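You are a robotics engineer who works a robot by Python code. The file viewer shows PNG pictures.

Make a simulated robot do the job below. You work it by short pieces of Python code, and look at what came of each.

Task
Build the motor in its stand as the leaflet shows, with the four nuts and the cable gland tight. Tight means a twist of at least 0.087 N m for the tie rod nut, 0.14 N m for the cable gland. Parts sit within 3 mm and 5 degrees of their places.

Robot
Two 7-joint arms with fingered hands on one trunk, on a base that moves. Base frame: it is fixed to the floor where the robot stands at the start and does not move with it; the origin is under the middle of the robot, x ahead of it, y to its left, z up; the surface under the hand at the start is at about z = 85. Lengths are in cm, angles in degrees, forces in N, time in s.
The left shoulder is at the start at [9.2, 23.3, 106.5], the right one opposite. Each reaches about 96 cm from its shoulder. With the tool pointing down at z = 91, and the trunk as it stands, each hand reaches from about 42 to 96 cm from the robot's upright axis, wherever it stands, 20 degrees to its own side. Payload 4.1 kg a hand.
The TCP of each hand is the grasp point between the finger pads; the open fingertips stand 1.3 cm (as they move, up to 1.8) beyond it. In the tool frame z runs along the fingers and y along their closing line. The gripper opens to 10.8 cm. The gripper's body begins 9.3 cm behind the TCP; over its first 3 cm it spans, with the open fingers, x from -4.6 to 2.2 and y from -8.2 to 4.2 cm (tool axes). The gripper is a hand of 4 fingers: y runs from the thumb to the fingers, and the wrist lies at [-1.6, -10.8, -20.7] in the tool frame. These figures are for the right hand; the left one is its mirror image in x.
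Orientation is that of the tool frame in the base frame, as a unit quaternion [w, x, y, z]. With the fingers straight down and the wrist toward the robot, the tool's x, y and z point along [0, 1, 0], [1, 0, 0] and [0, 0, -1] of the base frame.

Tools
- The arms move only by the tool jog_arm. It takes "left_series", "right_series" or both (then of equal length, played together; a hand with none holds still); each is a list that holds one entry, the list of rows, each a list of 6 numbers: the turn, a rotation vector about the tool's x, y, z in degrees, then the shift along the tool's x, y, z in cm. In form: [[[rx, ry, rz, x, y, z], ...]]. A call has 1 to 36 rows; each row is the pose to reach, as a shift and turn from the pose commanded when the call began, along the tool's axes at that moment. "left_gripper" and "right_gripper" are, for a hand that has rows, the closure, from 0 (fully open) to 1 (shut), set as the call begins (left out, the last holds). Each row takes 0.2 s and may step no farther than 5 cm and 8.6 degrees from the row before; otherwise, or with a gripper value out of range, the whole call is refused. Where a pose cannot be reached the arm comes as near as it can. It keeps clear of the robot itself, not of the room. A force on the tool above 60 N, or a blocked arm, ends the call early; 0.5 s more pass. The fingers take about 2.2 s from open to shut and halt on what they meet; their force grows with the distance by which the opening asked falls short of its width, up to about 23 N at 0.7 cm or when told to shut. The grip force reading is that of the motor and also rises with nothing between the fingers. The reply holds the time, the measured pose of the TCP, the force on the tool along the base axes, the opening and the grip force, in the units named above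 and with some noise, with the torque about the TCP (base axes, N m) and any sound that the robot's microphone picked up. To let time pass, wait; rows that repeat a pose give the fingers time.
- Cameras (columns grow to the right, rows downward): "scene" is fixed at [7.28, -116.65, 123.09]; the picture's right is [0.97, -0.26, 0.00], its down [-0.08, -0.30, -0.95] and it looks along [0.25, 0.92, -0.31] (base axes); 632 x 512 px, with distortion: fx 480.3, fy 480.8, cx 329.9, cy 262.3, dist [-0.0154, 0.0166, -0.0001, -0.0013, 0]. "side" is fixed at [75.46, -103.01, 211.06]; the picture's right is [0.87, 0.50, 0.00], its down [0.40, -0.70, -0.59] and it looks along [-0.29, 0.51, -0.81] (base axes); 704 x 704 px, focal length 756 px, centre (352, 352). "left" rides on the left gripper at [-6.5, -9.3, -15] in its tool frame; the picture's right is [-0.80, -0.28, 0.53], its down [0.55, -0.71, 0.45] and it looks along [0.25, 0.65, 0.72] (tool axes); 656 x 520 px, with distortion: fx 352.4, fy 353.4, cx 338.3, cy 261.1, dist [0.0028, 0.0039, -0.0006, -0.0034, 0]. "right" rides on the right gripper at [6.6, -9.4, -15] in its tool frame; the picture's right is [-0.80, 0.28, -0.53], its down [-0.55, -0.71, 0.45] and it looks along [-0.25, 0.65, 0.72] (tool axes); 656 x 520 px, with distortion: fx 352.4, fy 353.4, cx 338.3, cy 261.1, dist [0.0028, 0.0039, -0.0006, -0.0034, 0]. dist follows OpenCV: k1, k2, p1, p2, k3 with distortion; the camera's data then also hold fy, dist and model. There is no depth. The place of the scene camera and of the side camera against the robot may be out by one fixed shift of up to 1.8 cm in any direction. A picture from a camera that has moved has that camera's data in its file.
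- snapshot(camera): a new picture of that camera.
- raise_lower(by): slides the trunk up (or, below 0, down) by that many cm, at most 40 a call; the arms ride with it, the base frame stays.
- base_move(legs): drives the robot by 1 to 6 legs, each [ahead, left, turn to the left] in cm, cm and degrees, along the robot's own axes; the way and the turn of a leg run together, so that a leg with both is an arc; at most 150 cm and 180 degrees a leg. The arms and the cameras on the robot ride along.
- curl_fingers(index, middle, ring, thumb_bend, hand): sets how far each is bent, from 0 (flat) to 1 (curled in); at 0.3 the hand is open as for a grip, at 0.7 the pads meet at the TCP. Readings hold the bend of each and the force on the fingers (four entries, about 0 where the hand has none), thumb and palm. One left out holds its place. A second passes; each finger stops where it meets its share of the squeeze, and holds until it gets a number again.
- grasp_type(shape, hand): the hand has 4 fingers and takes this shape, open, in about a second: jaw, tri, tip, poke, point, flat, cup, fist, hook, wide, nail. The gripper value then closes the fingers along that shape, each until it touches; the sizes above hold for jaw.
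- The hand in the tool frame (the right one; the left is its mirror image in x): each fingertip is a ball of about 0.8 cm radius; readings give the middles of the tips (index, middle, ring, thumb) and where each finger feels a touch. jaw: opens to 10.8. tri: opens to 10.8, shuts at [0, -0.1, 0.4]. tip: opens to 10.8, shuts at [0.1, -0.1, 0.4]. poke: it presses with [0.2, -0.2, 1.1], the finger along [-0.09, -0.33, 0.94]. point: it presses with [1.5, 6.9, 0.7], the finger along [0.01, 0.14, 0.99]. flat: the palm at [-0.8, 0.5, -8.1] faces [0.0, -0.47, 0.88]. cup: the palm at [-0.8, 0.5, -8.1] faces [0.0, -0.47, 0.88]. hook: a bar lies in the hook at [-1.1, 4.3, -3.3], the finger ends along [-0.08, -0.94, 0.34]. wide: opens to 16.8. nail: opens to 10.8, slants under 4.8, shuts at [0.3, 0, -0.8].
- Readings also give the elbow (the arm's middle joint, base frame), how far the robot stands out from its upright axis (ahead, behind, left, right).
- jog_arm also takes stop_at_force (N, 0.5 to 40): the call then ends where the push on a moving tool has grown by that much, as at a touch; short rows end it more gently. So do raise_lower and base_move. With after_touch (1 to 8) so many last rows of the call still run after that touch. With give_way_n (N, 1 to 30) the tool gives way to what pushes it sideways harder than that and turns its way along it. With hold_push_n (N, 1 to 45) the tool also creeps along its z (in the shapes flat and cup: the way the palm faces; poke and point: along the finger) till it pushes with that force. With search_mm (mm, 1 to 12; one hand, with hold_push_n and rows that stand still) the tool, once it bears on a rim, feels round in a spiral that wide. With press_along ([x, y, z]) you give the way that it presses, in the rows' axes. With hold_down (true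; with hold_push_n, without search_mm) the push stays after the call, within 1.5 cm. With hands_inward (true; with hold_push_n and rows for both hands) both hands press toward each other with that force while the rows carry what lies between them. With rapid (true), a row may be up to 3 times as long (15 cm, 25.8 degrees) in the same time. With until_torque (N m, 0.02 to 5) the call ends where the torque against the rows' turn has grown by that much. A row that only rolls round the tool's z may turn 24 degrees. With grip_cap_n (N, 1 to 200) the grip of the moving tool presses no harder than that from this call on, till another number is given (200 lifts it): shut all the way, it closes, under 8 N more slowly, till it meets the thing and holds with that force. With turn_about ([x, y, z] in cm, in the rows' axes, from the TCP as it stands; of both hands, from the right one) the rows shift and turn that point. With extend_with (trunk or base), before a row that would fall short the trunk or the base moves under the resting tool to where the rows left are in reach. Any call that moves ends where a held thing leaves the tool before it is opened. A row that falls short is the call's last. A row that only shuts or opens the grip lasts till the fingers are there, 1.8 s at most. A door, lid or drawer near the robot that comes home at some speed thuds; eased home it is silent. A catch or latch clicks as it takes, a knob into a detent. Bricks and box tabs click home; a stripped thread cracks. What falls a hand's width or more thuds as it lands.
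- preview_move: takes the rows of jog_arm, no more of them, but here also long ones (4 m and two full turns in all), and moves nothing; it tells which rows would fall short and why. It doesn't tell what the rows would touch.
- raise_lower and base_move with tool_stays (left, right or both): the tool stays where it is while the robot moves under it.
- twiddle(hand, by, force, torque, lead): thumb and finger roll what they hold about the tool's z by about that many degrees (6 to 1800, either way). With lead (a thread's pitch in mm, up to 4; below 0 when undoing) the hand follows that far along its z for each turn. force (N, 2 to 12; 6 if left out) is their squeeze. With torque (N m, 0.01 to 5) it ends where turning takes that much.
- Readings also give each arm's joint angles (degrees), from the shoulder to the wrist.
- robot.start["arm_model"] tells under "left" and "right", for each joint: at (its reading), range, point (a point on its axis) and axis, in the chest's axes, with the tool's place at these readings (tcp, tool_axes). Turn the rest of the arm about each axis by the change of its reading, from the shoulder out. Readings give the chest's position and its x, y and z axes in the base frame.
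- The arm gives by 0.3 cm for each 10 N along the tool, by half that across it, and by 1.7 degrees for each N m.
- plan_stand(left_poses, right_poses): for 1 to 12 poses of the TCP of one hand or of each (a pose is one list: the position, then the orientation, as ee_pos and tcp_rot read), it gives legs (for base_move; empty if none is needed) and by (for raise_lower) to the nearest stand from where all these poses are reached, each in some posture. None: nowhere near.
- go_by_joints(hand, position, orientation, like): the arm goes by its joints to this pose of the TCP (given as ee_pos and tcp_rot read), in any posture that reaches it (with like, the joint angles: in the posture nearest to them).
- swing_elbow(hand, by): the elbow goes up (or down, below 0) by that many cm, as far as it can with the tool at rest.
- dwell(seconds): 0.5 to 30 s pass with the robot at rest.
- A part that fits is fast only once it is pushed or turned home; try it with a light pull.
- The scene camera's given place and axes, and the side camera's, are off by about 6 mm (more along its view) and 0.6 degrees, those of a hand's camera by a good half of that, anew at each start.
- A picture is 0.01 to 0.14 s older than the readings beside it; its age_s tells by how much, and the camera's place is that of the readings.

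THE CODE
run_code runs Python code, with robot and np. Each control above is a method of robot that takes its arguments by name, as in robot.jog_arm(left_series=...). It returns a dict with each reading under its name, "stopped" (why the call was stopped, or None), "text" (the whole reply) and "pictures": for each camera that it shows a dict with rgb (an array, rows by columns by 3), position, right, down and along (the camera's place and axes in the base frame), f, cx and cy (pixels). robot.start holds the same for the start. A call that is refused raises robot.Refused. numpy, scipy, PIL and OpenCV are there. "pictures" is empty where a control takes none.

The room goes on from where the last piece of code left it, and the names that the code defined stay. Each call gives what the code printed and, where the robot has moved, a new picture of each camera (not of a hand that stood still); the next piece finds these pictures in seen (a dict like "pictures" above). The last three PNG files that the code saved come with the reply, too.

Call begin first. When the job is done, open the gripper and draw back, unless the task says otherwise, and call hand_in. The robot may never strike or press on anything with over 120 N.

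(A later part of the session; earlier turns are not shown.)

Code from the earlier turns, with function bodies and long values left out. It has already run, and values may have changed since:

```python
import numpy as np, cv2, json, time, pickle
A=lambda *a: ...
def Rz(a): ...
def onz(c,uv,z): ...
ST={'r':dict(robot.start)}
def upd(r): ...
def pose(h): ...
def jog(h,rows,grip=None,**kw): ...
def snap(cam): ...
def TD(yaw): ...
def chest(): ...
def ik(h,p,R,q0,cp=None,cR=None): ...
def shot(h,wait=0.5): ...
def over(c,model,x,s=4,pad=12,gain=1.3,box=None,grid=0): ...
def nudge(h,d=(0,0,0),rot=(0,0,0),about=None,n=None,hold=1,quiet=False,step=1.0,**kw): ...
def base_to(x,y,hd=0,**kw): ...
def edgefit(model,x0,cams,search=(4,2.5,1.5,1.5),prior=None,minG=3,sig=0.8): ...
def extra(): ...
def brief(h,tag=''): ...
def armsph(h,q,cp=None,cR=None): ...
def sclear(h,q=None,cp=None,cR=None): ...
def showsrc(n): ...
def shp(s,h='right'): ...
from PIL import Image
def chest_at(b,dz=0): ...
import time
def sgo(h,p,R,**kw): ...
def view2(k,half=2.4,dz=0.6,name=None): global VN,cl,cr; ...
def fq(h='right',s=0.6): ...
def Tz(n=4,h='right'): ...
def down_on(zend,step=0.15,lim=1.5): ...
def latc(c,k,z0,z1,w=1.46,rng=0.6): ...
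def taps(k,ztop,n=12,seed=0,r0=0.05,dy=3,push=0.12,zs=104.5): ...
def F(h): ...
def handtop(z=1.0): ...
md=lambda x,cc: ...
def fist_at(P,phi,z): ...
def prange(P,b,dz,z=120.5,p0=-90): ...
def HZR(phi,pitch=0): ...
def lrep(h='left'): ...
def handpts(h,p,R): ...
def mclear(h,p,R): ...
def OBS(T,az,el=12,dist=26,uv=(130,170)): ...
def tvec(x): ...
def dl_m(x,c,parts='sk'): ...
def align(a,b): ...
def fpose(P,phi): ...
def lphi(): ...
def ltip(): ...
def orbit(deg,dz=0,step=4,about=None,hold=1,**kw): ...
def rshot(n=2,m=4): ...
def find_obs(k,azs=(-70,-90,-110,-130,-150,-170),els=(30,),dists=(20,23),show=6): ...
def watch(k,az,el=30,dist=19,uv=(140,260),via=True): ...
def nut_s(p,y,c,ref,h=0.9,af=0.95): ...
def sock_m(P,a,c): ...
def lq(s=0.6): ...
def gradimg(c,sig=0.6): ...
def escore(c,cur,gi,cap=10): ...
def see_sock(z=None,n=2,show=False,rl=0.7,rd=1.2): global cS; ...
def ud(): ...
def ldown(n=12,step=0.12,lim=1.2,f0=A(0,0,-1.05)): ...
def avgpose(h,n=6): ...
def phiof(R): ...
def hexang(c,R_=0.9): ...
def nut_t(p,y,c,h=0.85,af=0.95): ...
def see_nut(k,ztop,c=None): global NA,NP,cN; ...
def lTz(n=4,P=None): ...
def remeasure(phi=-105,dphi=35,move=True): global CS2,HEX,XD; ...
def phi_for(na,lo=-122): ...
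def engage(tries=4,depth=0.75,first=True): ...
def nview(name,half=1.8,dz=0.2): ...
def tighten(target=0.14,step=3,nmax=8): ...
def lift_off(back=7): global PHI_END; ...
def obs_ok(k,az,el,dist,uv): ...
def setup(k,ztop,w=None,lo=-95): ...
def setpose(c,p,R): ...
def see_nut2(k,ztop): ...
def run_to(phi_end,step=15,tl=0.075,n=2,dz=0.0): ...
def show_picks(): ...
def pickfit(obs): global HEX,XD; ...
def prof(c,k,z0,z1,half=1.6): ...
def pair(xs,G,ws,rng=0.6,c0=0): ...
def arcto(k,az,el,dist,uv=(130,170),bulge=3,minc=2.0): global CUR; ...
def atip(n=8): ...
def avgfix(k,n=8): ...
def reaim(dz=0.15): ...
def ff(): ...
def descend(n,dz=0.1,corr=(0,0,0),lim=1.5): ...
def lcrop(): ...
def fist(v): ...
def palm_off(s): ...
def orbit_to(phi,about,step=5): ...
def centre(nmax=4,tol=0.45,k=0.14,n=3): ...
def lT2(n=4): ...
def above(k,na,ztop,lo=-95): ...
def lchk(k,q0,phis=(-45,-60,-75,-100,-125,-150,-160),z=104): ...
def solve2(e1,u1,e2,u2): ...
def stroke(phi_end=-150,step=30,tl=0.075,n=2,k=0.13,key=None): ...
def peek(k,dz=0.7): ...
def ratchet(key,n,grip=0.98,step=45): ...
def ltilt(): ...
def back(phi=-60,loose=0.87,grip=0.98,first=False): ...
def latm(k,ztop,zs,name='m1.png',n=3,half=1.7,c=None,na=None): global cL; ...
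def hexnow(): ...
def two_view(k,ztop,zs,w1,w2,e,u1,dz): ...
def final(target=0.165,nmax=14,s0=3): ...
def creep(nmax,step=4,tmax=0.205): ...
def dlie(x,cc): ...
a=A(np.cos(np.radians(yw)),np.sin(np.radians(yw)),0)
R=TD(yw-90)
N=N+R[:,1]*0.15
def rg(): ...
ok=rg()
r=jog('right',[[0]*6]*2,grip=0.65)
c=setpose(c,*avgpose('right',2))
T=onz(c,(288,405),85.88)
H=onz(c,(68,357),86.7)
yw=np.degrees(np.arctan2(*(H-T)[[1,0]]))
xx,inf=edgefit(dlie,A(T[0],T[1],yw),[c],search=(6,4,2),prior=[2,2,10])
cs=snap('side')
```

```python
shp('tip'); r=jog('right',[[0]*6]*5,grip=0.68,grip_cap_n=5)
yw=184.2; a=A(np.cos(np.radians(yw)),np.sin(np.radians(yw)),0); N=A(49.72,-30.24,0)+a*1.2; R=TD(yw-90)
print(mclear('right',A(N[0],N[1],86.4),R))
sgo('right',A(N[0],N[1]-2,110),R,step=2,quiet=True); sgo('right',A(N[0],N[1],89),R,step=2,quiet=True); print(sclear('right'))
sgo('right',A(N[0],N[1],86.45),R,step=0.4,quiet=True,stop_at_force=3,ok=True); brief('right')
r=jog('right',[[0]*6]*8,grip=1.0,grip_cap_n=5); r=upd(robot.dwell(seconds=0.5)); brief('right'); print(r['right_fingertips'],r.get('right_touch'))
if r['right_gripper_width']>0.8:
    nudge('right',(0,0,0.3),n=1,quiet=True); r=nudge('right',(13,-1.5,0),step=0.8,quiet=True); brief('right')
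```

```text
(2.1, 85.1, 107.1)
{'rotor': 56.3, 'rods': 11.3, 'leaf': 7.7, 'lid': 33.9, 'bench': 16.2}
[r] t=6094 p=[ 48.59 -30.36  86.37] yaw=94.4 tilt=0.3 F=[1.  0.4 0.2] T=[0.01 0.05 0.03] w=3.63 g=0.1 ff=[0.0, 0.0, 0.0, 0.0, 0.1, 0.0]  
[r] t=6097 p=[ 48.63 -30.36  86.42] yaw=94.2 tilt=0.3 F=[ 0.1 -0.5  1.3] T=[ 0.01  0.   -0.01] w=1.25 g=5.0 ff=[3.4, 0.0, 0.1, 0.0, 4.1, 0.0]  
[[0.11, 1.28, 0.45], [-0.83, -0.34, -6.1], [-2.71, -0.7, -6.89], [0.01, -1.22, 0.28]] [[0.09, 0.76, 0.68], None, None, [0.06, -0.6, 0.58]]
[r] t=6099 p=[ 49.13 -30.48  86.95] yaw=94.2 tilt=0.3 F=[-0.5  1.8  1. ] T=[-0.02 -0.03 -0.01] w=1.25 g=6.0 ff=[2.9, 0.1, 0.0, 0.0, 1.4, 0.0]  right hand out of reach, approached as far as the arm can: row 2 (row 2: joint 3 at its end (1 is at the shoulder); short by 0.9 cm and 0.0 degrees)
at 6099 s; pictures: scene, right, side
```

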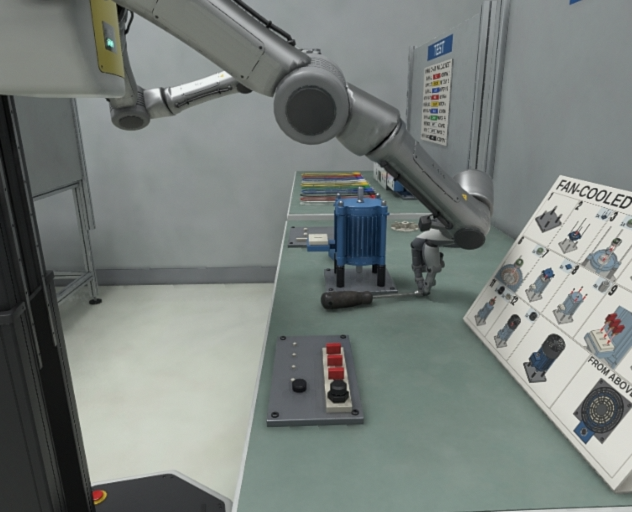

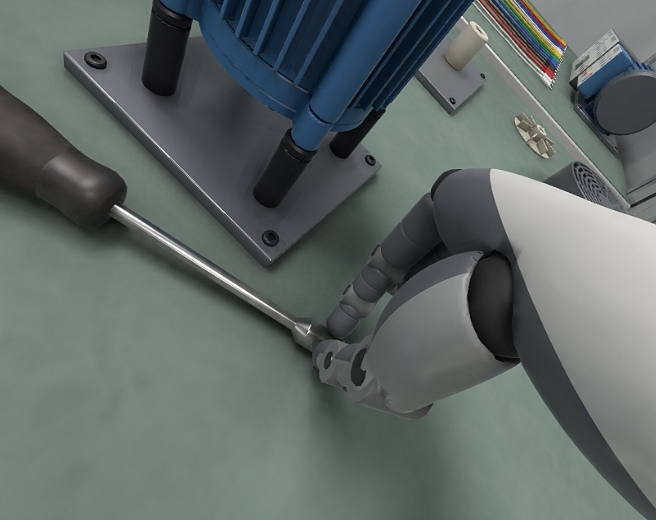

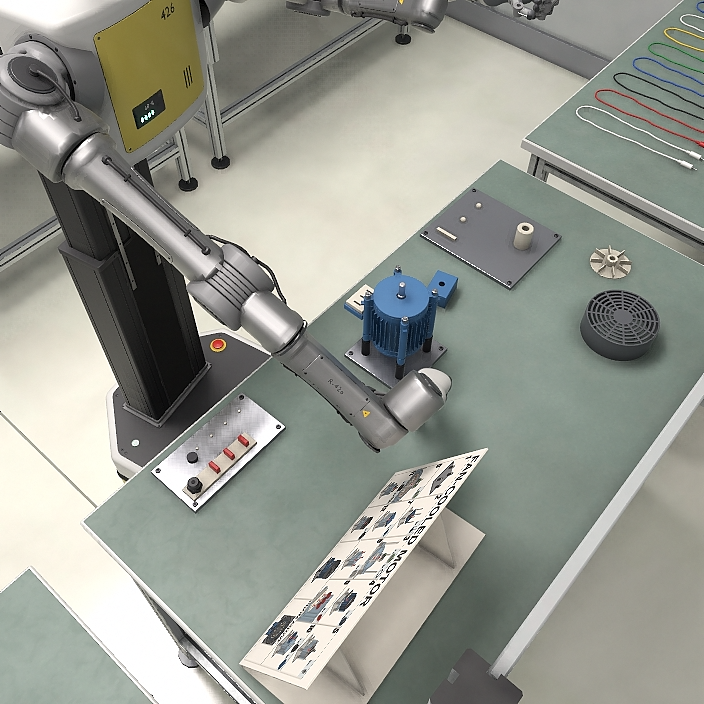

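```python
PV=A(31.3,-31.6,86.7); p,R=pose('right'); Q=Rz(-19); p1=Q@(p-PV)+PV; p1[2]=86.6
q,e=ik('right',p1,Q@R,A(ST['r']['right_joint angles'])); print(p1.round(1),q.round(),e,sclear('right',q))
r=nudge('right',(0,0,-0.25),(0,0,-19),about=PV,n=14,quiet=True); brief('right')
r=jog('right',[[0]*6]*4,grip=0.7); nudge('right',(-1,0,5),step=1,quiet=True)
r=upd(robot.raise_lower(by=-8,tool_stays='both')); print(r['chest position'],r['stopped'],extra())
```

```text
[ 48.5 -36.3  86.6] [  59.   29. -107.   40.  -16.   36.   79.] 0 {'rotor': 62.1, 'rods': 16.2, 'leaf': 6.9, 'lid': 38.4, 'bench': 13.5}
[r] t=6101 p=[ 49.28 -32.18  87.34] yaw=87.9 tilt=0.3 F=[-0.5  0.5  2.1] T=[-0.02  0.    0.01] w=0.87 g=4.8 ff=[2.3, 0.0, 0.0, 0.0, 0.0, 0.1] STOP:stopped in row 7 (right hand): the held thing left the tool 
[-18.87, -22.95, 135.54] None
at 6107 s; pictures: scene, right, side
```

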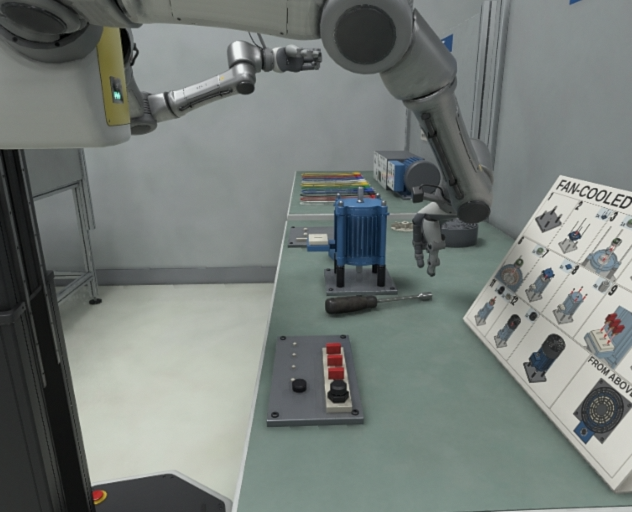

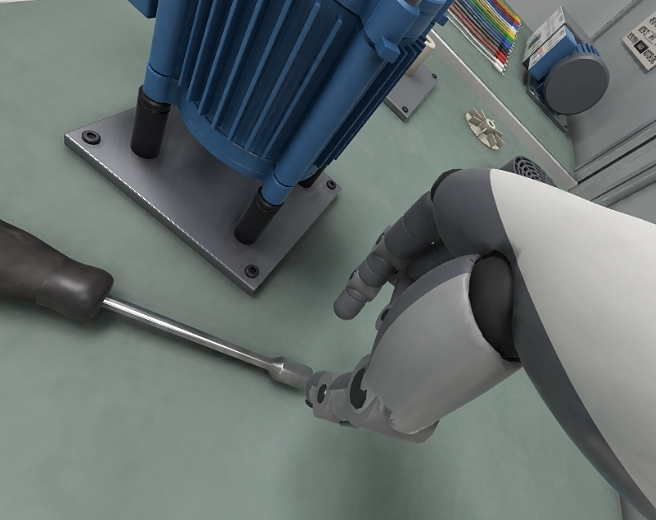

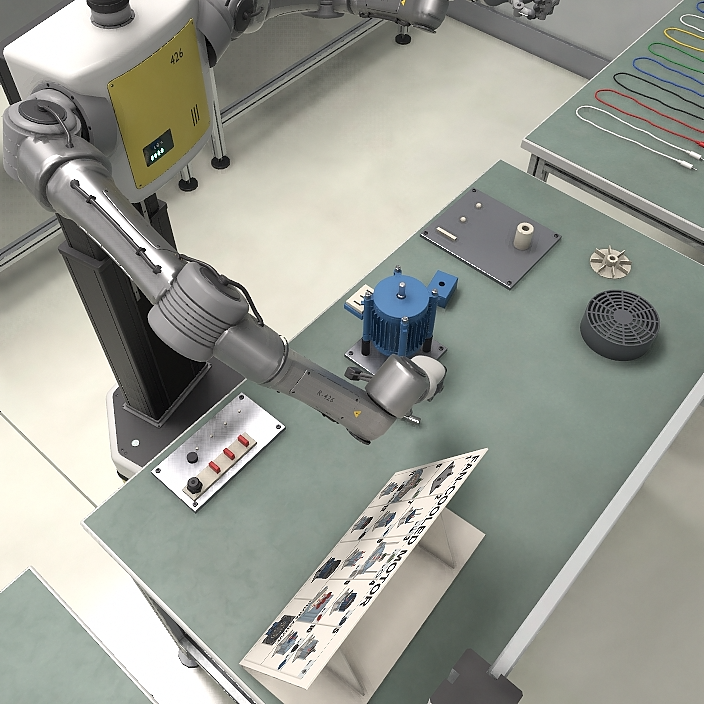

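```python
def finddrv(x0,show=True):
    c=rshot(3); c=setpose(c,*avgpose('right',2)); xx,inf=edgefit(dlie,A(x0),[c],search=(10,6,4,2),prior=[2,2,10]); print(xx.round(2),inf)
    if show: over(c,dlie,xx,2,pad=20).save('m2.png'); time.sleep(0.3)
    return xx
c=shot('right'); T=onz(c,(308,378),85.88); H=onz(c,(108,303),86.3); yw=np.degrees(np.arctan2(*(H-T)[[1,0]])); print(T,H,yw,np.linalg.norm(H-T))
xx=finddrv((T[0],T[1],yw))
a=A(np.cos(np.radians(xx[2])),np.sin(np.radians(xx[2])),0); N=A(xx[0],xx[1],0)+a*5.5; R=TD(80)
for P in (A(N[0],N[1]-0.5,86.6),A(N[0]-0.7,N[1]-6,86.6)):
    q,e=ik('right',P,R,A(ST['r']['right_joint angles'])); print(P.round(1),q.round(),e,sclear('right',q),mclear('right',P,R))
```

```text
[ 49.82 -31.89  85.88] [ 37.63 -33.42  86.3 ] -172.82972704645022 12.285091608304942
[  49.86  -31.88 -173.66] used 52/77 med 0.08px in 0.85
[ 44.4 -33.   86.6] [  74.   38. -121.   71.   -3.   22.   76.] 0 {'rotor': 59.0, 'rods': 12.1, 'leaf': 10.6, 'lid': 34.9, 'bench': 13.5} (1.8, 85.3, 107.3)
[ 43.7 -38.5  86.6] [  72.   44. -121.   72.   -4.   24.   72.] 0 {'rotor': 64.4, 'rods': 17.4, 'leaf': 10.3, 'lid': 40.0, 'bench': 13.5} (6.7, 85.3, 107.3)
at 6109 s; pictures: scene, side, m2.png
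```

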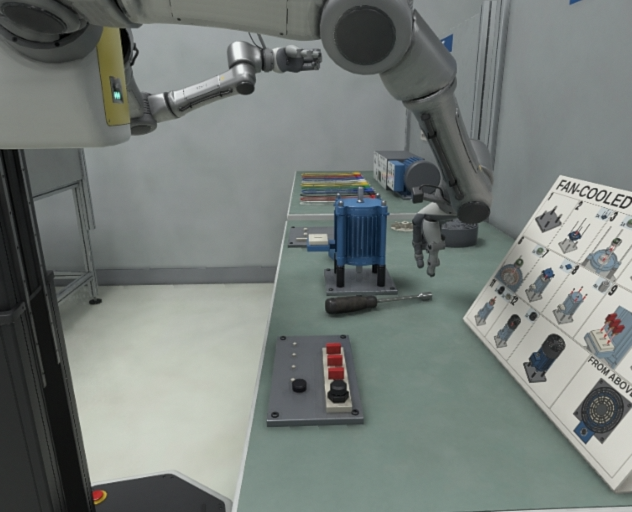

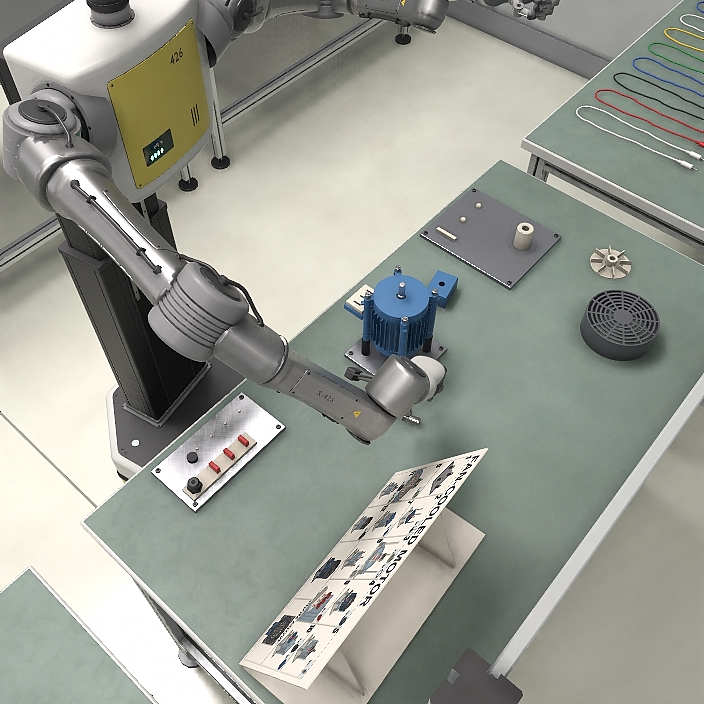

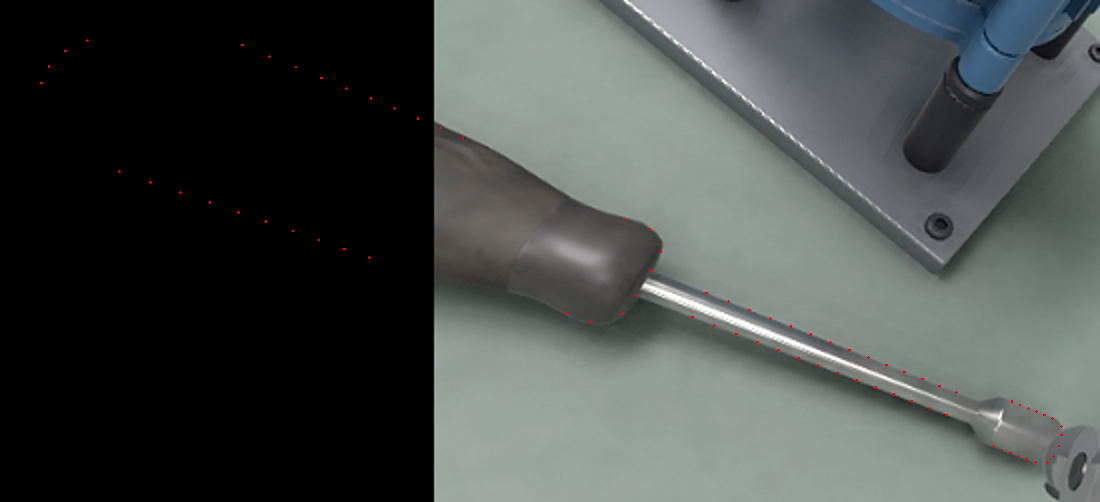

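```python
P=A(N[0],N[1]-0.4,86.55)
sgo('right',P+A(0,0,3),R,step=1.5,astep=4,quiet=True); sgo('right',P,R,step=0.5,quiet=True,stop_at_force=3,ok=True); brief('right')
nudge('right',(-0.5,-5.2,0),step=0.5,quiet=True); brief('right'); nudge('right',(0,0.6,0),n=1,quiet=True); nudge('right',(0,-1,8),step=1,quiet=True)
shp('tri'); jog('right',[[0]*6]*5,grip=0.75)
c=shot('right'); Image.fromarray(c['rgb'].astype(np.uint8)).save('m1.png')
```

```text
[r] t=6111 p=[ 44.39 -32.98  86.64] yaw=80.0 tilt=0.0 F=[ 0.7 -0.8  0.9] T=[-0.01 -0.05  0.03] w=3.21 g=0.1 ff=[0.0, 0.0, 0.1, 0.0, 0.1, 0.0]  
[r] t=6114 p=[ 43.94 -38.2   86.68] yaw=80.0 tilt=0.2 F=[ 1.1 -0.5  1.5] T=[ 0.   -0.01 -0.01] w=3.03 g=0.1 ff=[0.5, 0.0, 0.0, 0.1, 0.0, 0.2]
at 6121 s; pictures: scene, right, side, m1.png
```

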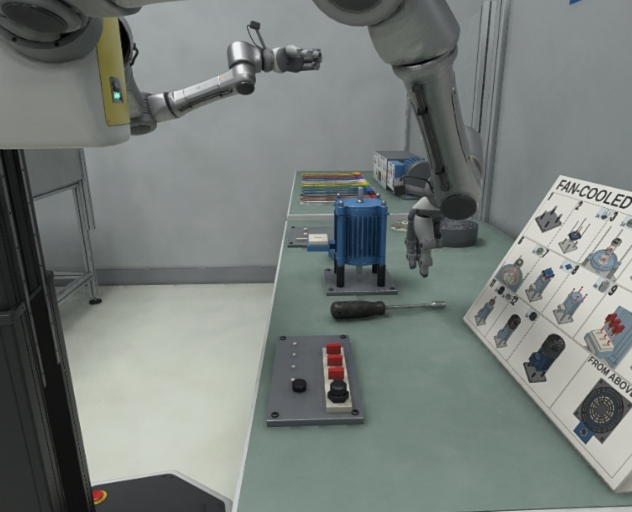

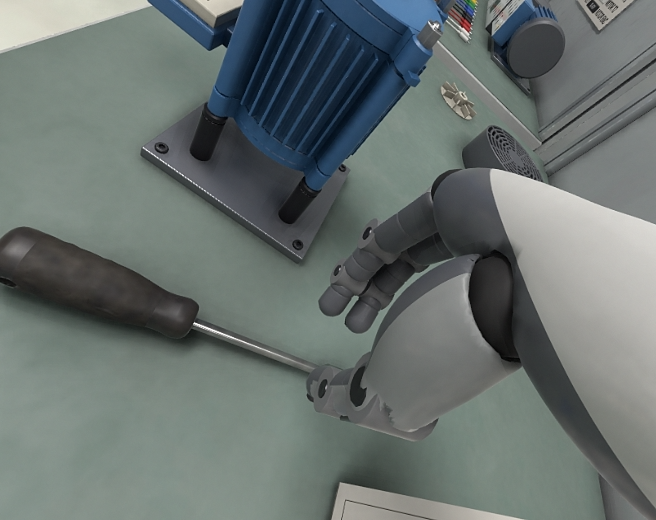

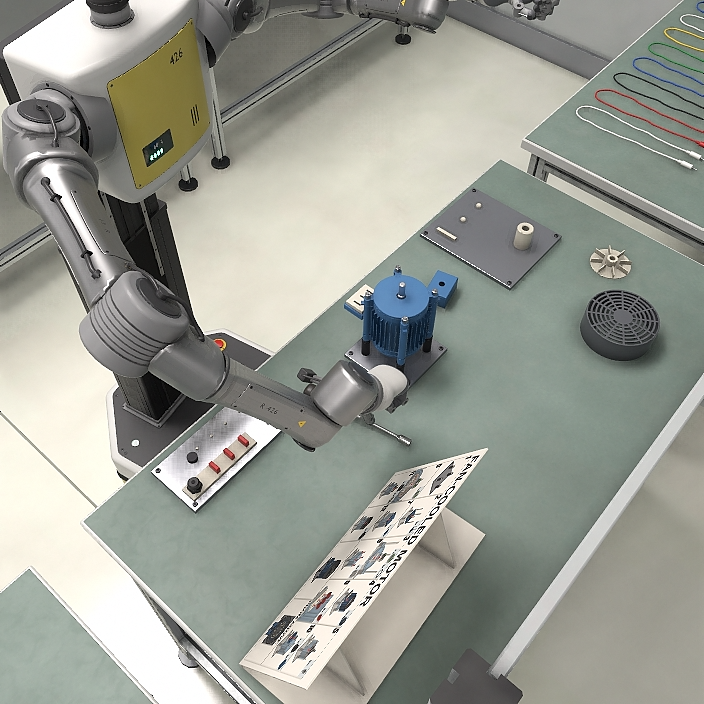

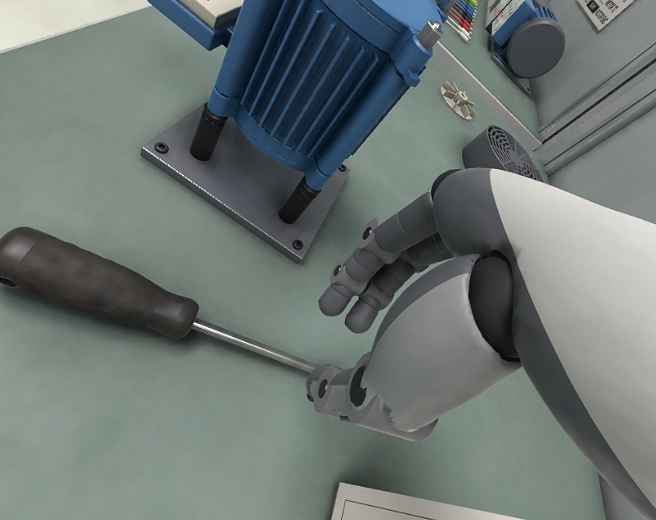

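```python
H=onz(c,(195,323),86.33); T=onz(c,(305,366),86.1); yw=np.degrees(np.arctan2(*(H-T)[[1,0]])); a=A(np.cos(np.radians(yw)),np.sin(np.radians(yw)),0); T0=H-a*12.55; print(T0,yw)
xx=finddrv((T0[0],T0[1],yw)); a=A(np.cos(np.radians(xx[2])),np.sin(np.radians(xx[2])),0); N=A(xx[0],xx[1],0)+a*10.45; R=TD(xx[2]%360-90); N=N+R[:,1]*0.1
q,e=ik('right',A(N[0],N[1],86.4),R,A(ST['r']['right_joint angles'])); print(N.round(1),q.round(),e,sclear('right',q),mclear('right',A(N[0],N[1],86.4),R))
sgo('right',A(N[0],N[1],90),R,step=1.5,astep=4,quiet=True); sgo('right',A(N[0],N[1],86.4),R,step=0.4,quiet=True,stop_at_force=3,ok=True); brief('right')
r=jog('right',[[0]*6]*10,grip=1.0,grip_cap_n=7); r=upd(robot.dwell(seconds=1)); brief('right'); print(r['right_fingertips'],r.get('right_touch'))
nudge('right',(0,0,2.5),step=0.4,quiet=True)
for i in range(3):
    r=upd(robot.dwell(seconds=3)); print(r['right_gripper_width'],r['right_finger forces'],r['right_mean force'],r['right_torque'],r.get('right_touch'))
```

```text
[ 50.58 -37.09  86.33] 179.2042952319201
[ 50.4  -36.83 179.7 ] used 64/77 med 0.16px in 0.78
[ 40.  -36.7   0. ] [  73.   44. -121.   76.   -8.   26.   69.] 0 {'rotor': 62.7, 'rods': 15.0, 'leaf': 12.6, 'lid': 38.1, 'bench': 13.3} (4.7, 85.1, 107.1)
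[r] t=6126 p=[ 39.94 -36.8   86.27] yaw=89.4 tilt=0.2 F=[-1.  -0.8 -0.2] T=[-0.03 -0.03 -0.01] w=2.74 g=0.1 ff=[0.0, 0.1, 0.1, 0.0, 0.6, 0.1]  
[r] t=6131 p=[ 39.89 -36.82  86.3 ] yaw=89.4 tilt=0.2 F=[ 0.2 -0.4 -0.3] T=[0.   0.   0.02] w=0.0 g=6.8 ff=[3.8, 3.6, 0.0, 0.0, 7.8, 0.1]  
[[0.99, 0.78, 0.4], [-0.93, 0.83, 0.33], [-2.72, -0.46, -7.03], [0.09, -0.85, 0.43]] [[0.98, 0.33, 0.24], [-0.94, 0.27, 0.29], None, [0.18, -0.41, 0.31]]
0.06 [3.2, 3.3, 0.0, 0.0, 6.2, 0.0] [0.14, -0.04, -1.13] [-0.01, -0.02, 0.0] [[1.01, 0.21, 0.2], [-0.89, 0.23, 0.22], None, [0.08, -0.45, 0.19]]
0.02 [3.3, 3.3, 0.1, 0.1, 6.5, 0.0] [-0.04, -0.1, -1.13] [-0.03, -0.02, 0.01] [[1.03, 0.28, 0.2], [-0.89, 0.25, 0.3], None, [0.07, -0.32, 0.13]]
0.0 [3.3, 3.1, 0.0, 0.0, 6.4, 0.1] [-0.01, -0.01, -1.17] [0.01, -0.01, 0.04] [[0.95, 0.31, 0.17], [-0.84, 0.21, 0.28], None, [0.09, -0.32, 0.2]]
at 6142 s; pictures: scene, right, side, m2.png
```

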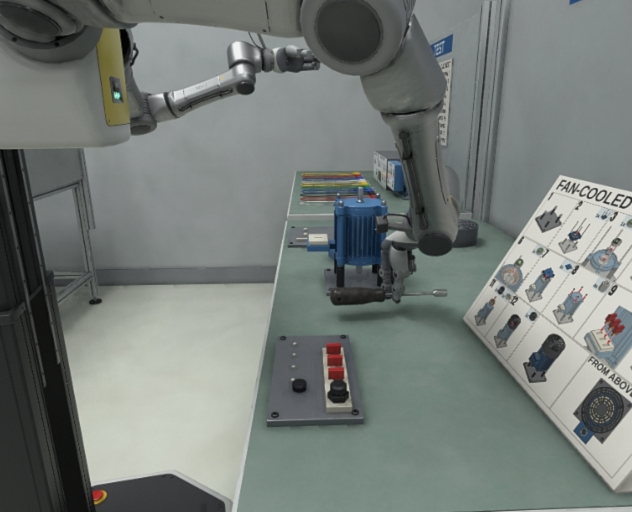

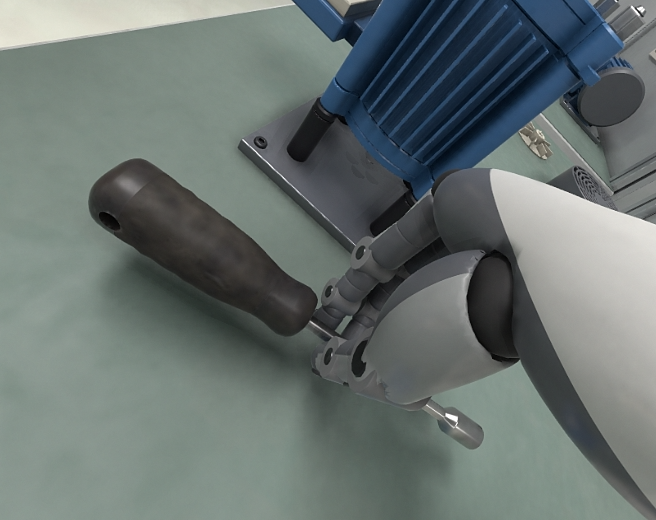

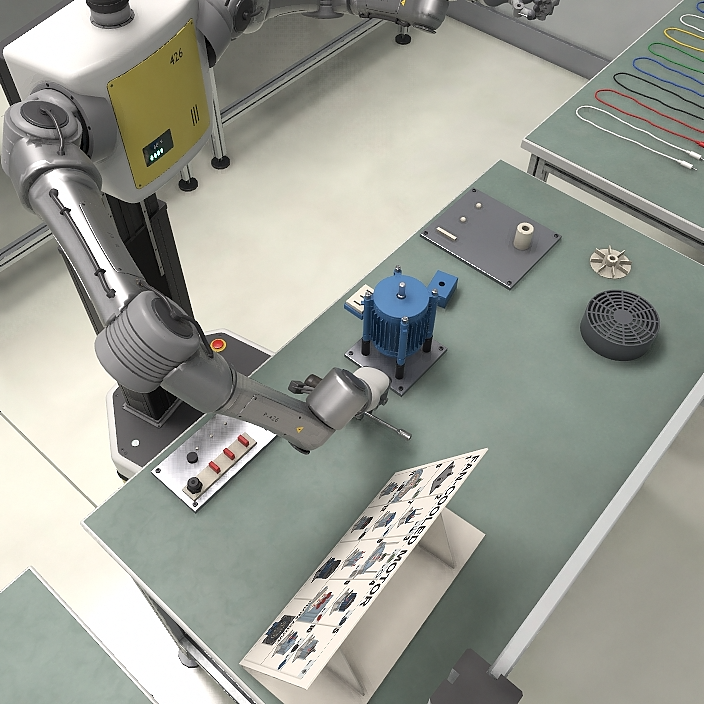

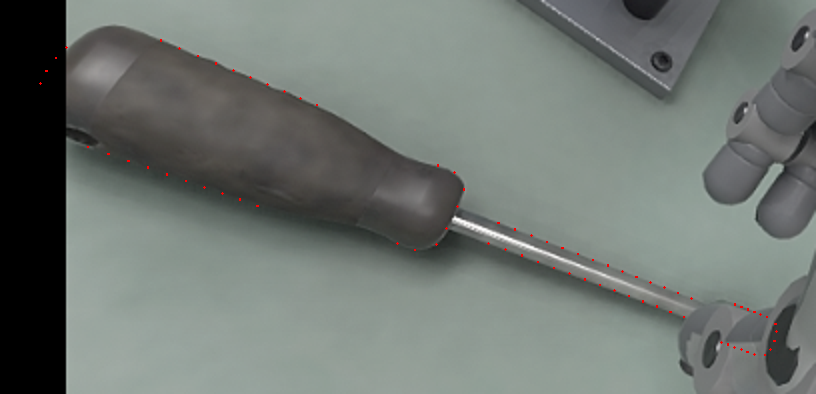

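```python
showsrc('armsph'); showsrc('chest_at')
def mot_d(S):
    r=np.hypot(S[:,0]-38.2,S[:,1]+19.4); d1=np.hypot(np.maximum(r-7.3,0),np.maximum(S[:,2]-104.7,0)); d2=np.hypot(np.maximum(r-0.8,0),np.maximum(S[:,2]-106.7,0))
    return round(float((np.minimum(d1,d2)-S[:,3]).min()),1)
def pathchk(h,wps,base=None,cz=None,q=None):
    q=A(ST['r'][h+'_joint angles']) if q is None else A(q); cp,cR=chest() if base is None else chest_at(*base,cz)
    for p,R in wps:
        q,e=ik(h,A(p),R,q,cp,cR); s=sclear(h,q,cp,cR); print('  ',A(p).round(1),q.round(),round(e,1),'motor',mot_d(armsph(h,q,cp,cR)),mclear(h,p,R)[0],'leaf',s['leaf'])
    return q
W=[((40,-36.8,89),TD(89)),((50,-34,90),TD(70)),((58,-28,91),TD(40)),((61,-20,92),TD(15)),((61,-10,92),TD(15)),((60,0,92),TD(25)),((59,12,92),TD(35))]
q=pathchk('right',W,(-7,-24,0),135)
```

```text
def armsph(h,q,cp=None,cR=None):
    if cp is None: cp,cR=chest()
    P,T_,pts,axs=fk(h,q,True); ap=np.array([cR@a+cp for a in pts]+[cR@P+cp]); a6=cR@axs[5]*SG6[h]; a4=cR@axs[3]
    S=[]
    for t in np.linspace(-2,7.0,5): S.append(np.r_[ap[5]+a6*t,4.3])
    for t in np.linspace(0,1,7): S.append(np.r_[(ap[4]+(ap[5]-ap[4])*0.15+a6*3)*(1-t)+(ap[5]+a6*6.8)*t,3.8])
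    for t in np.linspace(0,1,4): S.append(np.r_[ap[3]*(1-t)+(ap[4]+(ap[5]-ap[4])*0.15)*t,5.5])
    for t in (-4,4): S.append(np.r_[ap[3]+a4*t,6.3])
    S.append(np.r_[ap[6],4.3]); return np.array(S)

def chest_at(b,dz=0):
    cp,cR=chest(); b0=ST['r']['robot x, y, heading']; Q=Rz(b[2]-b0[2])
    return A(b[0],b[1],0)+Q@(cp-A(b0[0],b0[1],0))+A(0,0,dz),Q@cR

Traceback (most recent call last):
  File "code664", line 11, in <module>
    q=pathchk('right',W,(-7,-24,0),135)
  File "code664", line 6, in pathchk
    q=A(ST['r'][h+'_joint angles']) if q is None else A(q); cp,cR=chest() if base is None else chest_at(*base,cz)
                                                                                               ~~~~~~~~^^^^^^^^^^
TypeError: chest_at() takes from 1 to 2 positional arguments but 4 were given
at 6142 s; pictures: none, as the robot has not moved
```

```python
import time
def pathchk(h,wps,base=None,dz=0,q=None):
    q=A(ST['r'][h+'_joint angles']) if q is None else A(q); cp,cR=chest() if base is None else chest_at(base,dz)
    for p,R in wps:
        q,e=ik(h,A(p),R,q,cp,cR); s=sclear(h,q,cp,cR); print('  ',A(p).round(1),q.round(),round(e,1),'motor',mot_d(armsph(h,q,cp,cR)),mclear(h,p,R)[0],'leaf',s['leaf'])
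    return q
brief('right'); brief('left'); print(ST['r']['right_joint angles'], ST['r']['robot x, y, heading'], chest()[0])
W=[((40,-36.8,90),TD(89)),((50,-34,92),TD(70)),((58,-28,93),TD(40)),((61,-20,93),TD(15)),((61,-10,93),TD(15)),((60,0,93),TD(25)),((59,12,94),TD(35)),((55,25,94),TD(50)),((47,36.9,92),TD(85.5))]
for b in [(-19.3,-23.15,0),(-7,-24,0),(-7,-10,0)]:
    print(b); pathchk('right',W,b,0)
c=snap('side'); from PIL import Image
Image.fromarray(c['rgb']).save('side.png'); time.sleep(0.3)
```

```text
[r] t=6142 p=[ 39.94 -36.76  88.87] yaw=89.4 tilt=0.2 F=[ 0.  -0.7 -0.7] T=[ 0.01 -0.01  0.04] w=0.0 g=7.3 ff=[3.3, 3.1, 0.0, 0.0, 6.4, 0.1]  
[l] t=6142 p=[ 41.97  28.06 137.08] yaw=55.0 tilt=89.8 F=[ 0.9  0.1 -0.2] T=[-0.01 -0.02  0.01] w=2.12 g=0.0 ff=[0.0, 0.0, 0.0, 0.0, 0.0, 0.0]  
[75.8, 45.8, -121.6, 80.2, -9.4, 25.1, 71.4] [-19.33, -23.17, -0.2] [-18.89 -22.99 135.53]
(-19.3, -23.15, 0)
   [ 40.  -36.8  90. ] [  77.   47. -122.   81.   -9.   25.   72.] 0 motor 13.6 4.8 leaf 14.4
   [ 50. -34.  92.] [  80.   39. -123.   68.    0.   22.   85.] 0 motor 13.5 6.8 leaf 9.5
   [ 58. -28.  93.] [  86.   26. -134.   60.   14.    6.  110.] 0 motor 10.2 5.9 leaf 10.8
   [ 61. -20.  93.] [  93.    7. -144.   57.   68.  -13.   98.] 0 motor 1.5 5.7 leaf 20.1
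   [ 61. -10.  93.] [  82.  -10. -127.   22.  101.  -29.   51.] 0 motor 2.5 10.7 leaf 29.5
   [60.  0. 93.] [  83.  -10. -119.   31.   86.  -27.   54.] 4.6 motor 2.9 13.9 leaf 35.4
   [59. 12. 94.] [  86.  -16. -119.   31.   83.  -23.   54.] 9.2 motor 7.3 21.8 leaf 41.3
   [55. 25. 94.] [ 82. -20. -98.  27.  66. -25.  41.] 15.3 motor 11.3 30.8 leaf 44.6
   [47.  36.9 92. ] [  87.  -20. -101.   33.   86.  -17.    6.] 23.6 motor 14.1 39.6 leaf 45.7
(-7, -24, 0)
   [ 40.  -36.8  90. ] [  76.   54. -125.  105.  -16.    7.   75.] 0 motor 13.6 4.8 leaf 14.4
   [ 50. -34.  92.] [  80.   49. -124.   97.   -6.    1.   86.] 0 motor 13.5 6.8 leaf 9.5
   [ 58. -28.  93.] [  86.   37. -125.   93.   12.  -19.  103.] 0 motor 10.2 5.9 leaf 11.3
   [ 61. -20.  93.] [  90.   22. -125.   88.   33.  -38.  116.] 0 motor 3.2 5.7 leaf 19.1
   [ 61. -10.  93.] [  92.    8. -124.   76.   45.  -39.  112.] 0 motor 0.9 10.7 leaf 24.9
   [60.  0. 93.] [  93.   -5. -125.   61.   58.  -31.   97.] 0 motor 3.1 13.9 leaf 29.9
   [59. 12. 94.] [ 81. -20. -99.  32.  61. -37.  56.] 2.5 motor 8.3 21.8 leaf 34.9
   [55. 25. 94.] [ 81. -20. -99.  36.  61. -34.  51.] 12.3 motor 8.7 30.8 leaf 35.0
   [47.  36.9 92. ] [  87.  -20. -102.   41.   77.  -19.   21.] 21.9 motor 12.2 39.6 leaf 36.1
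(-7, -10, 0)
   [ 40.  -36.8  90. ] [  69.   69. -122.  100.  -17.   22.   63.] 0 motor 13.6 4.8 leaf 14.4
   [ 50. -34.  92.] [  74.   63. -121.   94.   -8.   14.   76.] 0 motor 13.5 6.8 leaf 9.5
   [ 58. -28.  93.] [  79.   53. -123.   94.    5.  -10.   96.] 0 motor 10.2 5.9 leaf 11.3
   [ 61. -20.  93.] [  84.   40. -123.   96.   22.  -35.  111.] 0 motor 2.7 5.7 leaf 19.6
   [ 61. -10.  93.] [  86.   28. -121.   91.   30.  -40.  112.] 0 motor 0.9 10.7 leaf 24.5
   [60.  0. 93.] [  89.   17. -121.   83.   35.  -35.  106.] 0 motor 3.0 13.9 leaf 28.6
   [59. 12. 94.] [  93.    2. -124.   69.   50.  -26.   94.] 0 motor 10.6 21.8 leaf 34.4
   [55. 25. 94.] [  95.  -20. -127.   43.   95.  -19.   49.] 0 motor 17.3 30.8 leaf 44.8
   [47.  36.9 92. ] [ 84. -20. -98.  41.  90. -26.   0.] 8.6 motor 12.3 39.6 leaf 44.1
at 6142 s; pictures: side.png
```

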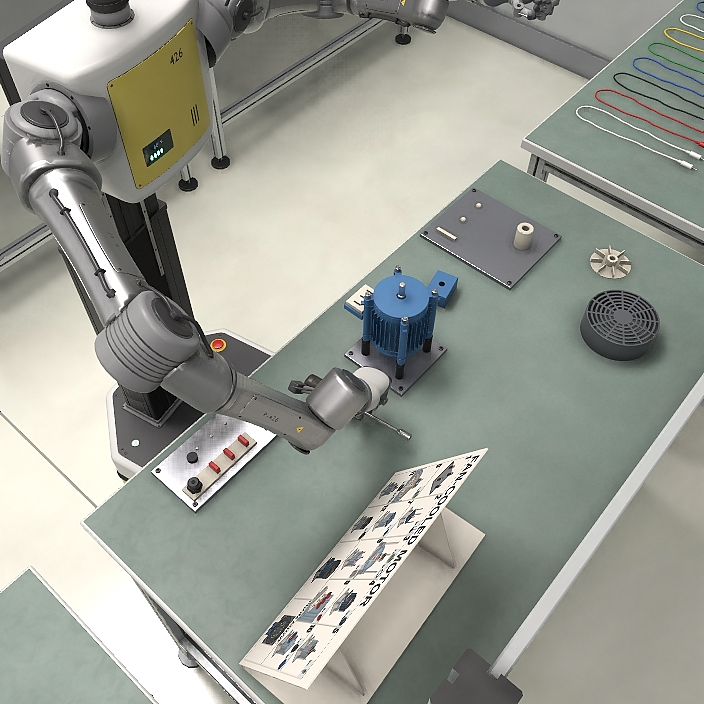

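```python
W=[((40,-36.8,91),TD(89)),((50,-34,93),TD(72)),((58,-28,97),TD(50)),((61,-20,100),TD(35)),((61,-10,100),TD(35)),((60,0,99),TD(40)),((58,12,96),TD(50)),((54,25,95),TD(65)),((47,36.9,92),TD(85.5))]
for b in [(-7,-22,0),(-7,-8,0),(-7,2,0)]:
    print(b); pathchk('right',W,b,0)
print(ST['r'].get('robot stands out', None), [k for k in ST['r'].keys()])
```

```text
(-7, -22, 0)
   [ 40.  -36.8  91. ] [  77.   57. -126.  106.  -17.    9.   74.] 0 motor 13.8 4.8 leaf 14.9
   [ 50. -34.  93.] [  81.   51. -124.   97.   -7.    5.   84.] 0 motor 13.8 6.6 leaf 9.8
   [ 58. -28.  97.] [  91.   41. -128.   94.    7.   -8.  101.] 0 motor 13.0 9.8 leaf 11.2
   [ 61. -20. 100.] [ 100.   29. -132.   92.   23.  -18.  113.] 0 motor 11.9 9.7 leaf 17.0
   [ 61. -10. 100.] [ 104.   15. -134.   84.   34.  -17.  114.] 0 motor 9.0 11.7 leaf 24.4
   [60.  0. 99.] [ 107.   -1. -139.   70.   47.   -9.  111.] 0 motor 8.4 16.2 leaf 32.1
   [58. 12. 96.] [  93.  -19. -119.   36.  102.  -24.   32.] 0 motor 13.5 22.0 leaf 36.9
   [54. 25. 95.] [  89.  -20. -109.   39.   85.  -23.   30.] 9.5 motor 12.6 30.6 leaf 37.0
   [47.  36.9 92. ] [  88.  -20. -109.   47.   86.  -17.   18.] 18.8 motor 11.6 39.6 leaf 36.7
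(-7, -8, 0)
   [ 40.  -36.8  91. ] [  70.   72. -122.  100.  -17.   24.   62.] 0 motor 13.8 4.8 leaf 14.9
   [ 50. -34.  93.] [  75.   65. -121.   93.   -8.   18.   74.] 0 motor 13.8 6.6 leaf 9.8
   [ 58. -28.  97.] [  85.   57. -126.   93.    1.    3.   94.] 0 motor 13.0 9.8 leaf 11.7
   [ 61. -20. 100.] [  95.   46. -132.   96.   12.  -13.  108.] 0 motor 11.4 9.7 leaf 17.4
   [ 61. -10. 100.] [  99.   34. -132.   94.   19.  -17.  112.] 0 motor 8.9 11.7 leaf 24.6
   [60.  0. 99.] [ 100.   21. -132.   87.   24.  -16.  112.] 0 motor 8.5 16.2 leaf 31.3
   [58. 12. 96.] [ 100.    5. -134.   72.   30.   -7.  109.] 0 motor 11.3 22.0 leaf 37.1
   [54. 25. 95.] [  96.  -15. -144.   40.   15.   16.  127.] 0 motor 17.6 30.6 leaf 43.1
   [47.  36.9 92. ] [  92.  -20. -144.   33.   21.   26.  108.] 8.3 motor 16.2 39.6 leaf 44.2
(-7, 2, 0)
   [ 40.  -36.8  91. ] [  65.   78. -120.   91.  -15.   37.   52.] 0 motor 13.8 4.8 leaf 14.9
   [ 50. -34.  93.] [  70.   72. -119.   85.   -7.   30.   66.] 0 motor 13.8 6.6 leaf 9.8
   [ 58. -28.  97.] [  80.   66. -123.   87.   -2.   13.   88.] 0 motor 13.0 9.8 leaf 11.7
   [ 61. -20. 100.] [  91.   57. -132.   94.    5.   -5.  105.] 0 motor 11.2 9.7 leaf 17.7
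   [ 61. -10. 100.] [  95.   46. -133.   96.   10.  -12.  111.] 0 motor 8.8 11.7 leaf 24.7
   [60.  0. 99.] [  97.   35. -132.   93.   13.  -14.  112.] 0 motor 8.4 16.2 leaf 31.6
   [58. 12. 96.] [  96.   20. -131.   83.   16.  -10.  110.] 0 motor 11.3 22.0 leaf 36.9
   [54. 25. 95.] [  98.    3. -132.   69.   20.    1.  106.] 0 motor 18.4 30.6 leaf 43.0
   [47.  36.9 92. ] [  93.  -17. -140.   43.   22.   21.  101.] 0 motor 19.7 39.6 leaf 50.6
None ['stopped', 'text', 'clock', 'left_ee_pos', 'left_tcp_rot', 'left_wrist_force', 'left_torque', 'left_gripper_width', 'left_grip_force', 'left_shape', 'left_bend', 'left_finger forces', 'left_fingertips', 'left_joint angles', 'left_elbow', 'right_ee_pos', 'right_tcp_rot', 'right_wrist_force', 'right_torque', 'right_gripper_width', 'right_grip_force', 'right_shape', 'right_bend', 'right_finger forces', 'right_fingertips', 'right_joint angles', 'right_elbow', 'trunk travel left (down, up)', 'robot x, y, heading', 'stands out', 'chest position', 'chest axes', 'pictures', 'arm_model', "right joints allow a turn about the tool's z of", 'taken', 'left_mean force', 'right_mean force', 'right hand out of reach, approached as far as the arm can', "left joints allow a turn about the tool's z of", 'stopped in row 10 (right hand)', 'left_touch', 'stopped in row 4 (left hand)', 'stopped in row 7 (left hand)', 'stopped in row 6 (left hand)', 'stopped in row 12 (left hand)', 'stopped in row 11 (right hand)', 'stopped in row 5 (right hand)', 'stopped in row 1 (left hand)', 'stopped in row 4 (right hand)', 'left hand out of reach, approached as far as the arm can', 'stopped in row 7 (right hand)', 'stopped in row 8 (right hand)', 'stops so far', 'the right hand was carried 1.6 cm aside', 'stopped in row 9 (left hand)', 'stopped in row 14 (right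 hand)', 'stopped in row 6 (right hand)', 'stopped in row 15 (right hand)', 'stopped in row 12 (right hand)', 'fingers rolled', 'strokes', 'right_touch', 'heard', 'stopped in row 3 (left hand)']
at 6142 s; pictures: none, as the robot has not moved
```

```python
print(ST['r']['left_elbow'],ST['r']['stands out'])
h='right'
sgo(h,(41,-36.8,90.5),TD(89),step=0.8,astep=3)
base_to(-7.5,-10,0,tool_stays='right'); brief(h)
for p,R in W[1:4]:
    sgo(h,p,R,step=1.0,astep=3)
```

```text
[-12.02, 36.52, 121.38] [65.6, 28.9, 67.6, 50.0]
[r] t=6143 p=[ 41.02 -36.77  90.51] yaw=89.1 tilt=0.2 F=[ 0.1  0.2 -0.3] T=[ 0.01 -0.03  0.  ] w=0.06 g=7.0 ff=[3.2, 2.8, 0.0, 0.0, 6.1, 0.0]  
base [-7.53, -10.0, -0.1] None 
[r] t=6148 p=[ 41.01 -36.8   90.54] yaw=89.3 tilt=0.1 F=[ 0.2 -0.2 -1.5] T=[ 0.03 -0.02  0.01] w=0.08 g=7.0 ff=[2.2, 0.7, 0.1, 0.0, 2.6, 0.0]  
[r] t=6151 p=[ 49.93 -34.1   92.99] yaw=72.2 tilt=0.1 F=[-0.3  0.1 -1.3] T=[ 0.01  0.01 -0.01] w=0.13 g=7.0 ff=[2.1, 0.0, 0.0, 0.0, 0.0, 0.0]  
[r] t=6153 p=[ 58.05 -28.08  96.95] yaw=49.9 tilt=0.4 F=[ 0.3  0.7 -1. ] T=[-0.04 -0.02 -0.02] w=0.06 g=6.9 ff=[2.1, 0.0, 0.0, 0.0, 0.1, 0.0]  
[r] t=6156 p=[ 61.09 -20.09 100.05] yaw=35.1 tilt=0.3 F=[ 0.4 -0.2 -0.1] T=[-0.02 -0.02 -0.01] w=0.07 g=7.0 ff=[2.2, 0.0, 0.0, 0.1, 0.1, 0.0]
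at 6156 s; pictures: scene, right, left, side
```

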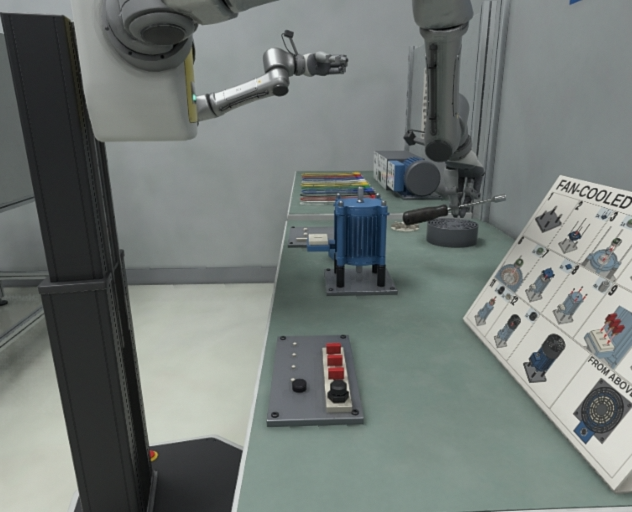

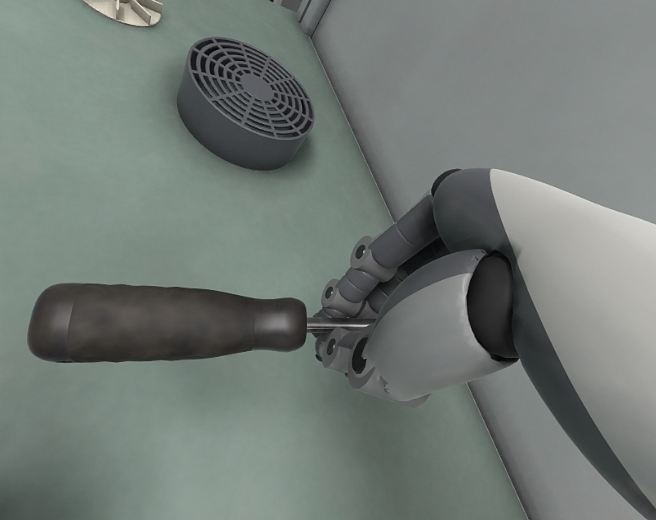

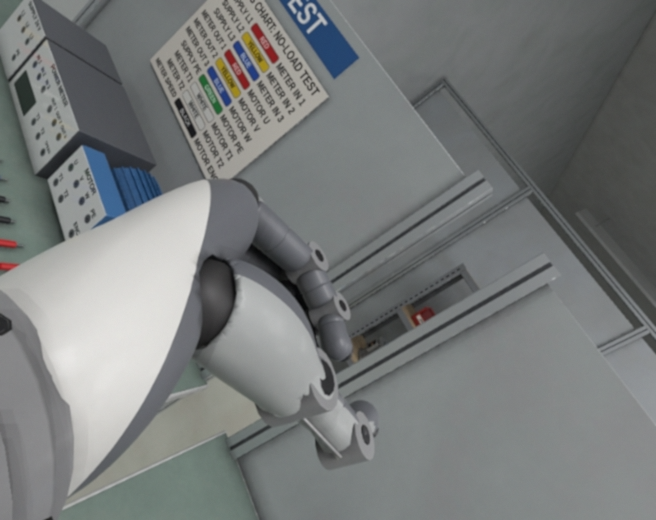

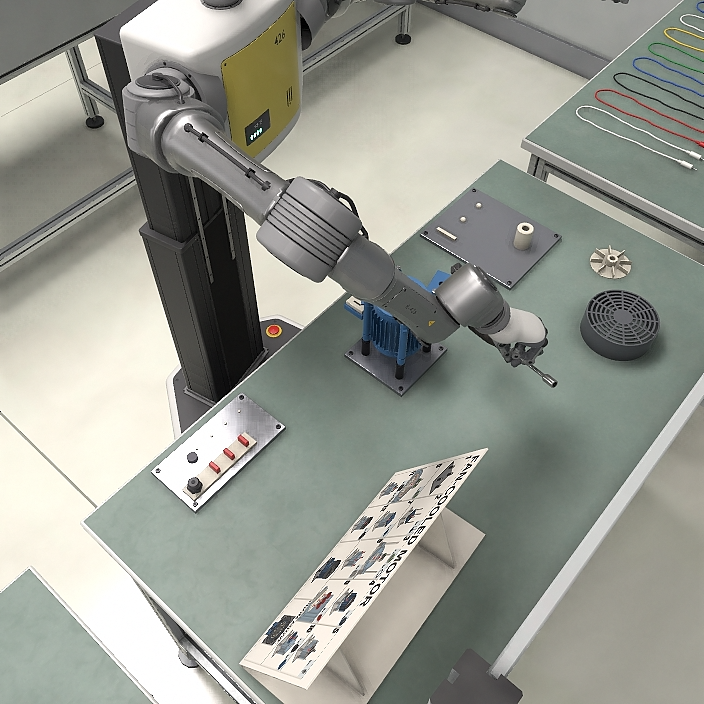

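```python
print(ST['r'].get('right_touch'), ST['r']['right_fingertips'])
c0=snap('right'); 
sgo(h,(61,-10,99.5),TD(35),step=0.8,astep=3)
c1=snap('right')
sgo(h,(60,0,97.5),TD(40),step=0.8,astep=3)
c2=snap('right')
Image.fromarray(np.hstack([c['rgb'][240:420,0:440] for c in (c0,c1,c2)])).save('a.png'); time.sleep(0.3)
```

```text
[[0.82, 0.32, -0.26], None, None, None] [[0.89, 0.5, 0.38], [-0.82, 0.44, 0.25], [-2.72, -0.46, -7.03], [0.23, -0.29, 0.05]]
[r] t=6159 p=[61.02 -9.93 99.6 ] yaw=34.7 tilt=0.3 F=[-0.5 -0.4 -1.1] T=[-0.01  0.01 -0.02] w=0.07 g=6.9 ff=[2.1, 0.1, 0.0, 0.1, 0.0, 0.0]  
[r] t=6162 p=[59.9  -0.1  97.53] yaw=40.1 tilt=0.2 F=[ 0.3 -0.2 -1.2] T=[-0.04 -0.02  0.01] w=0.0 g=7.0 ff=[2.3, 0.1, 0.1, 0.1, 0.0, 0.0]
at 6162 s; pictures: scene, right, side, a.png
```

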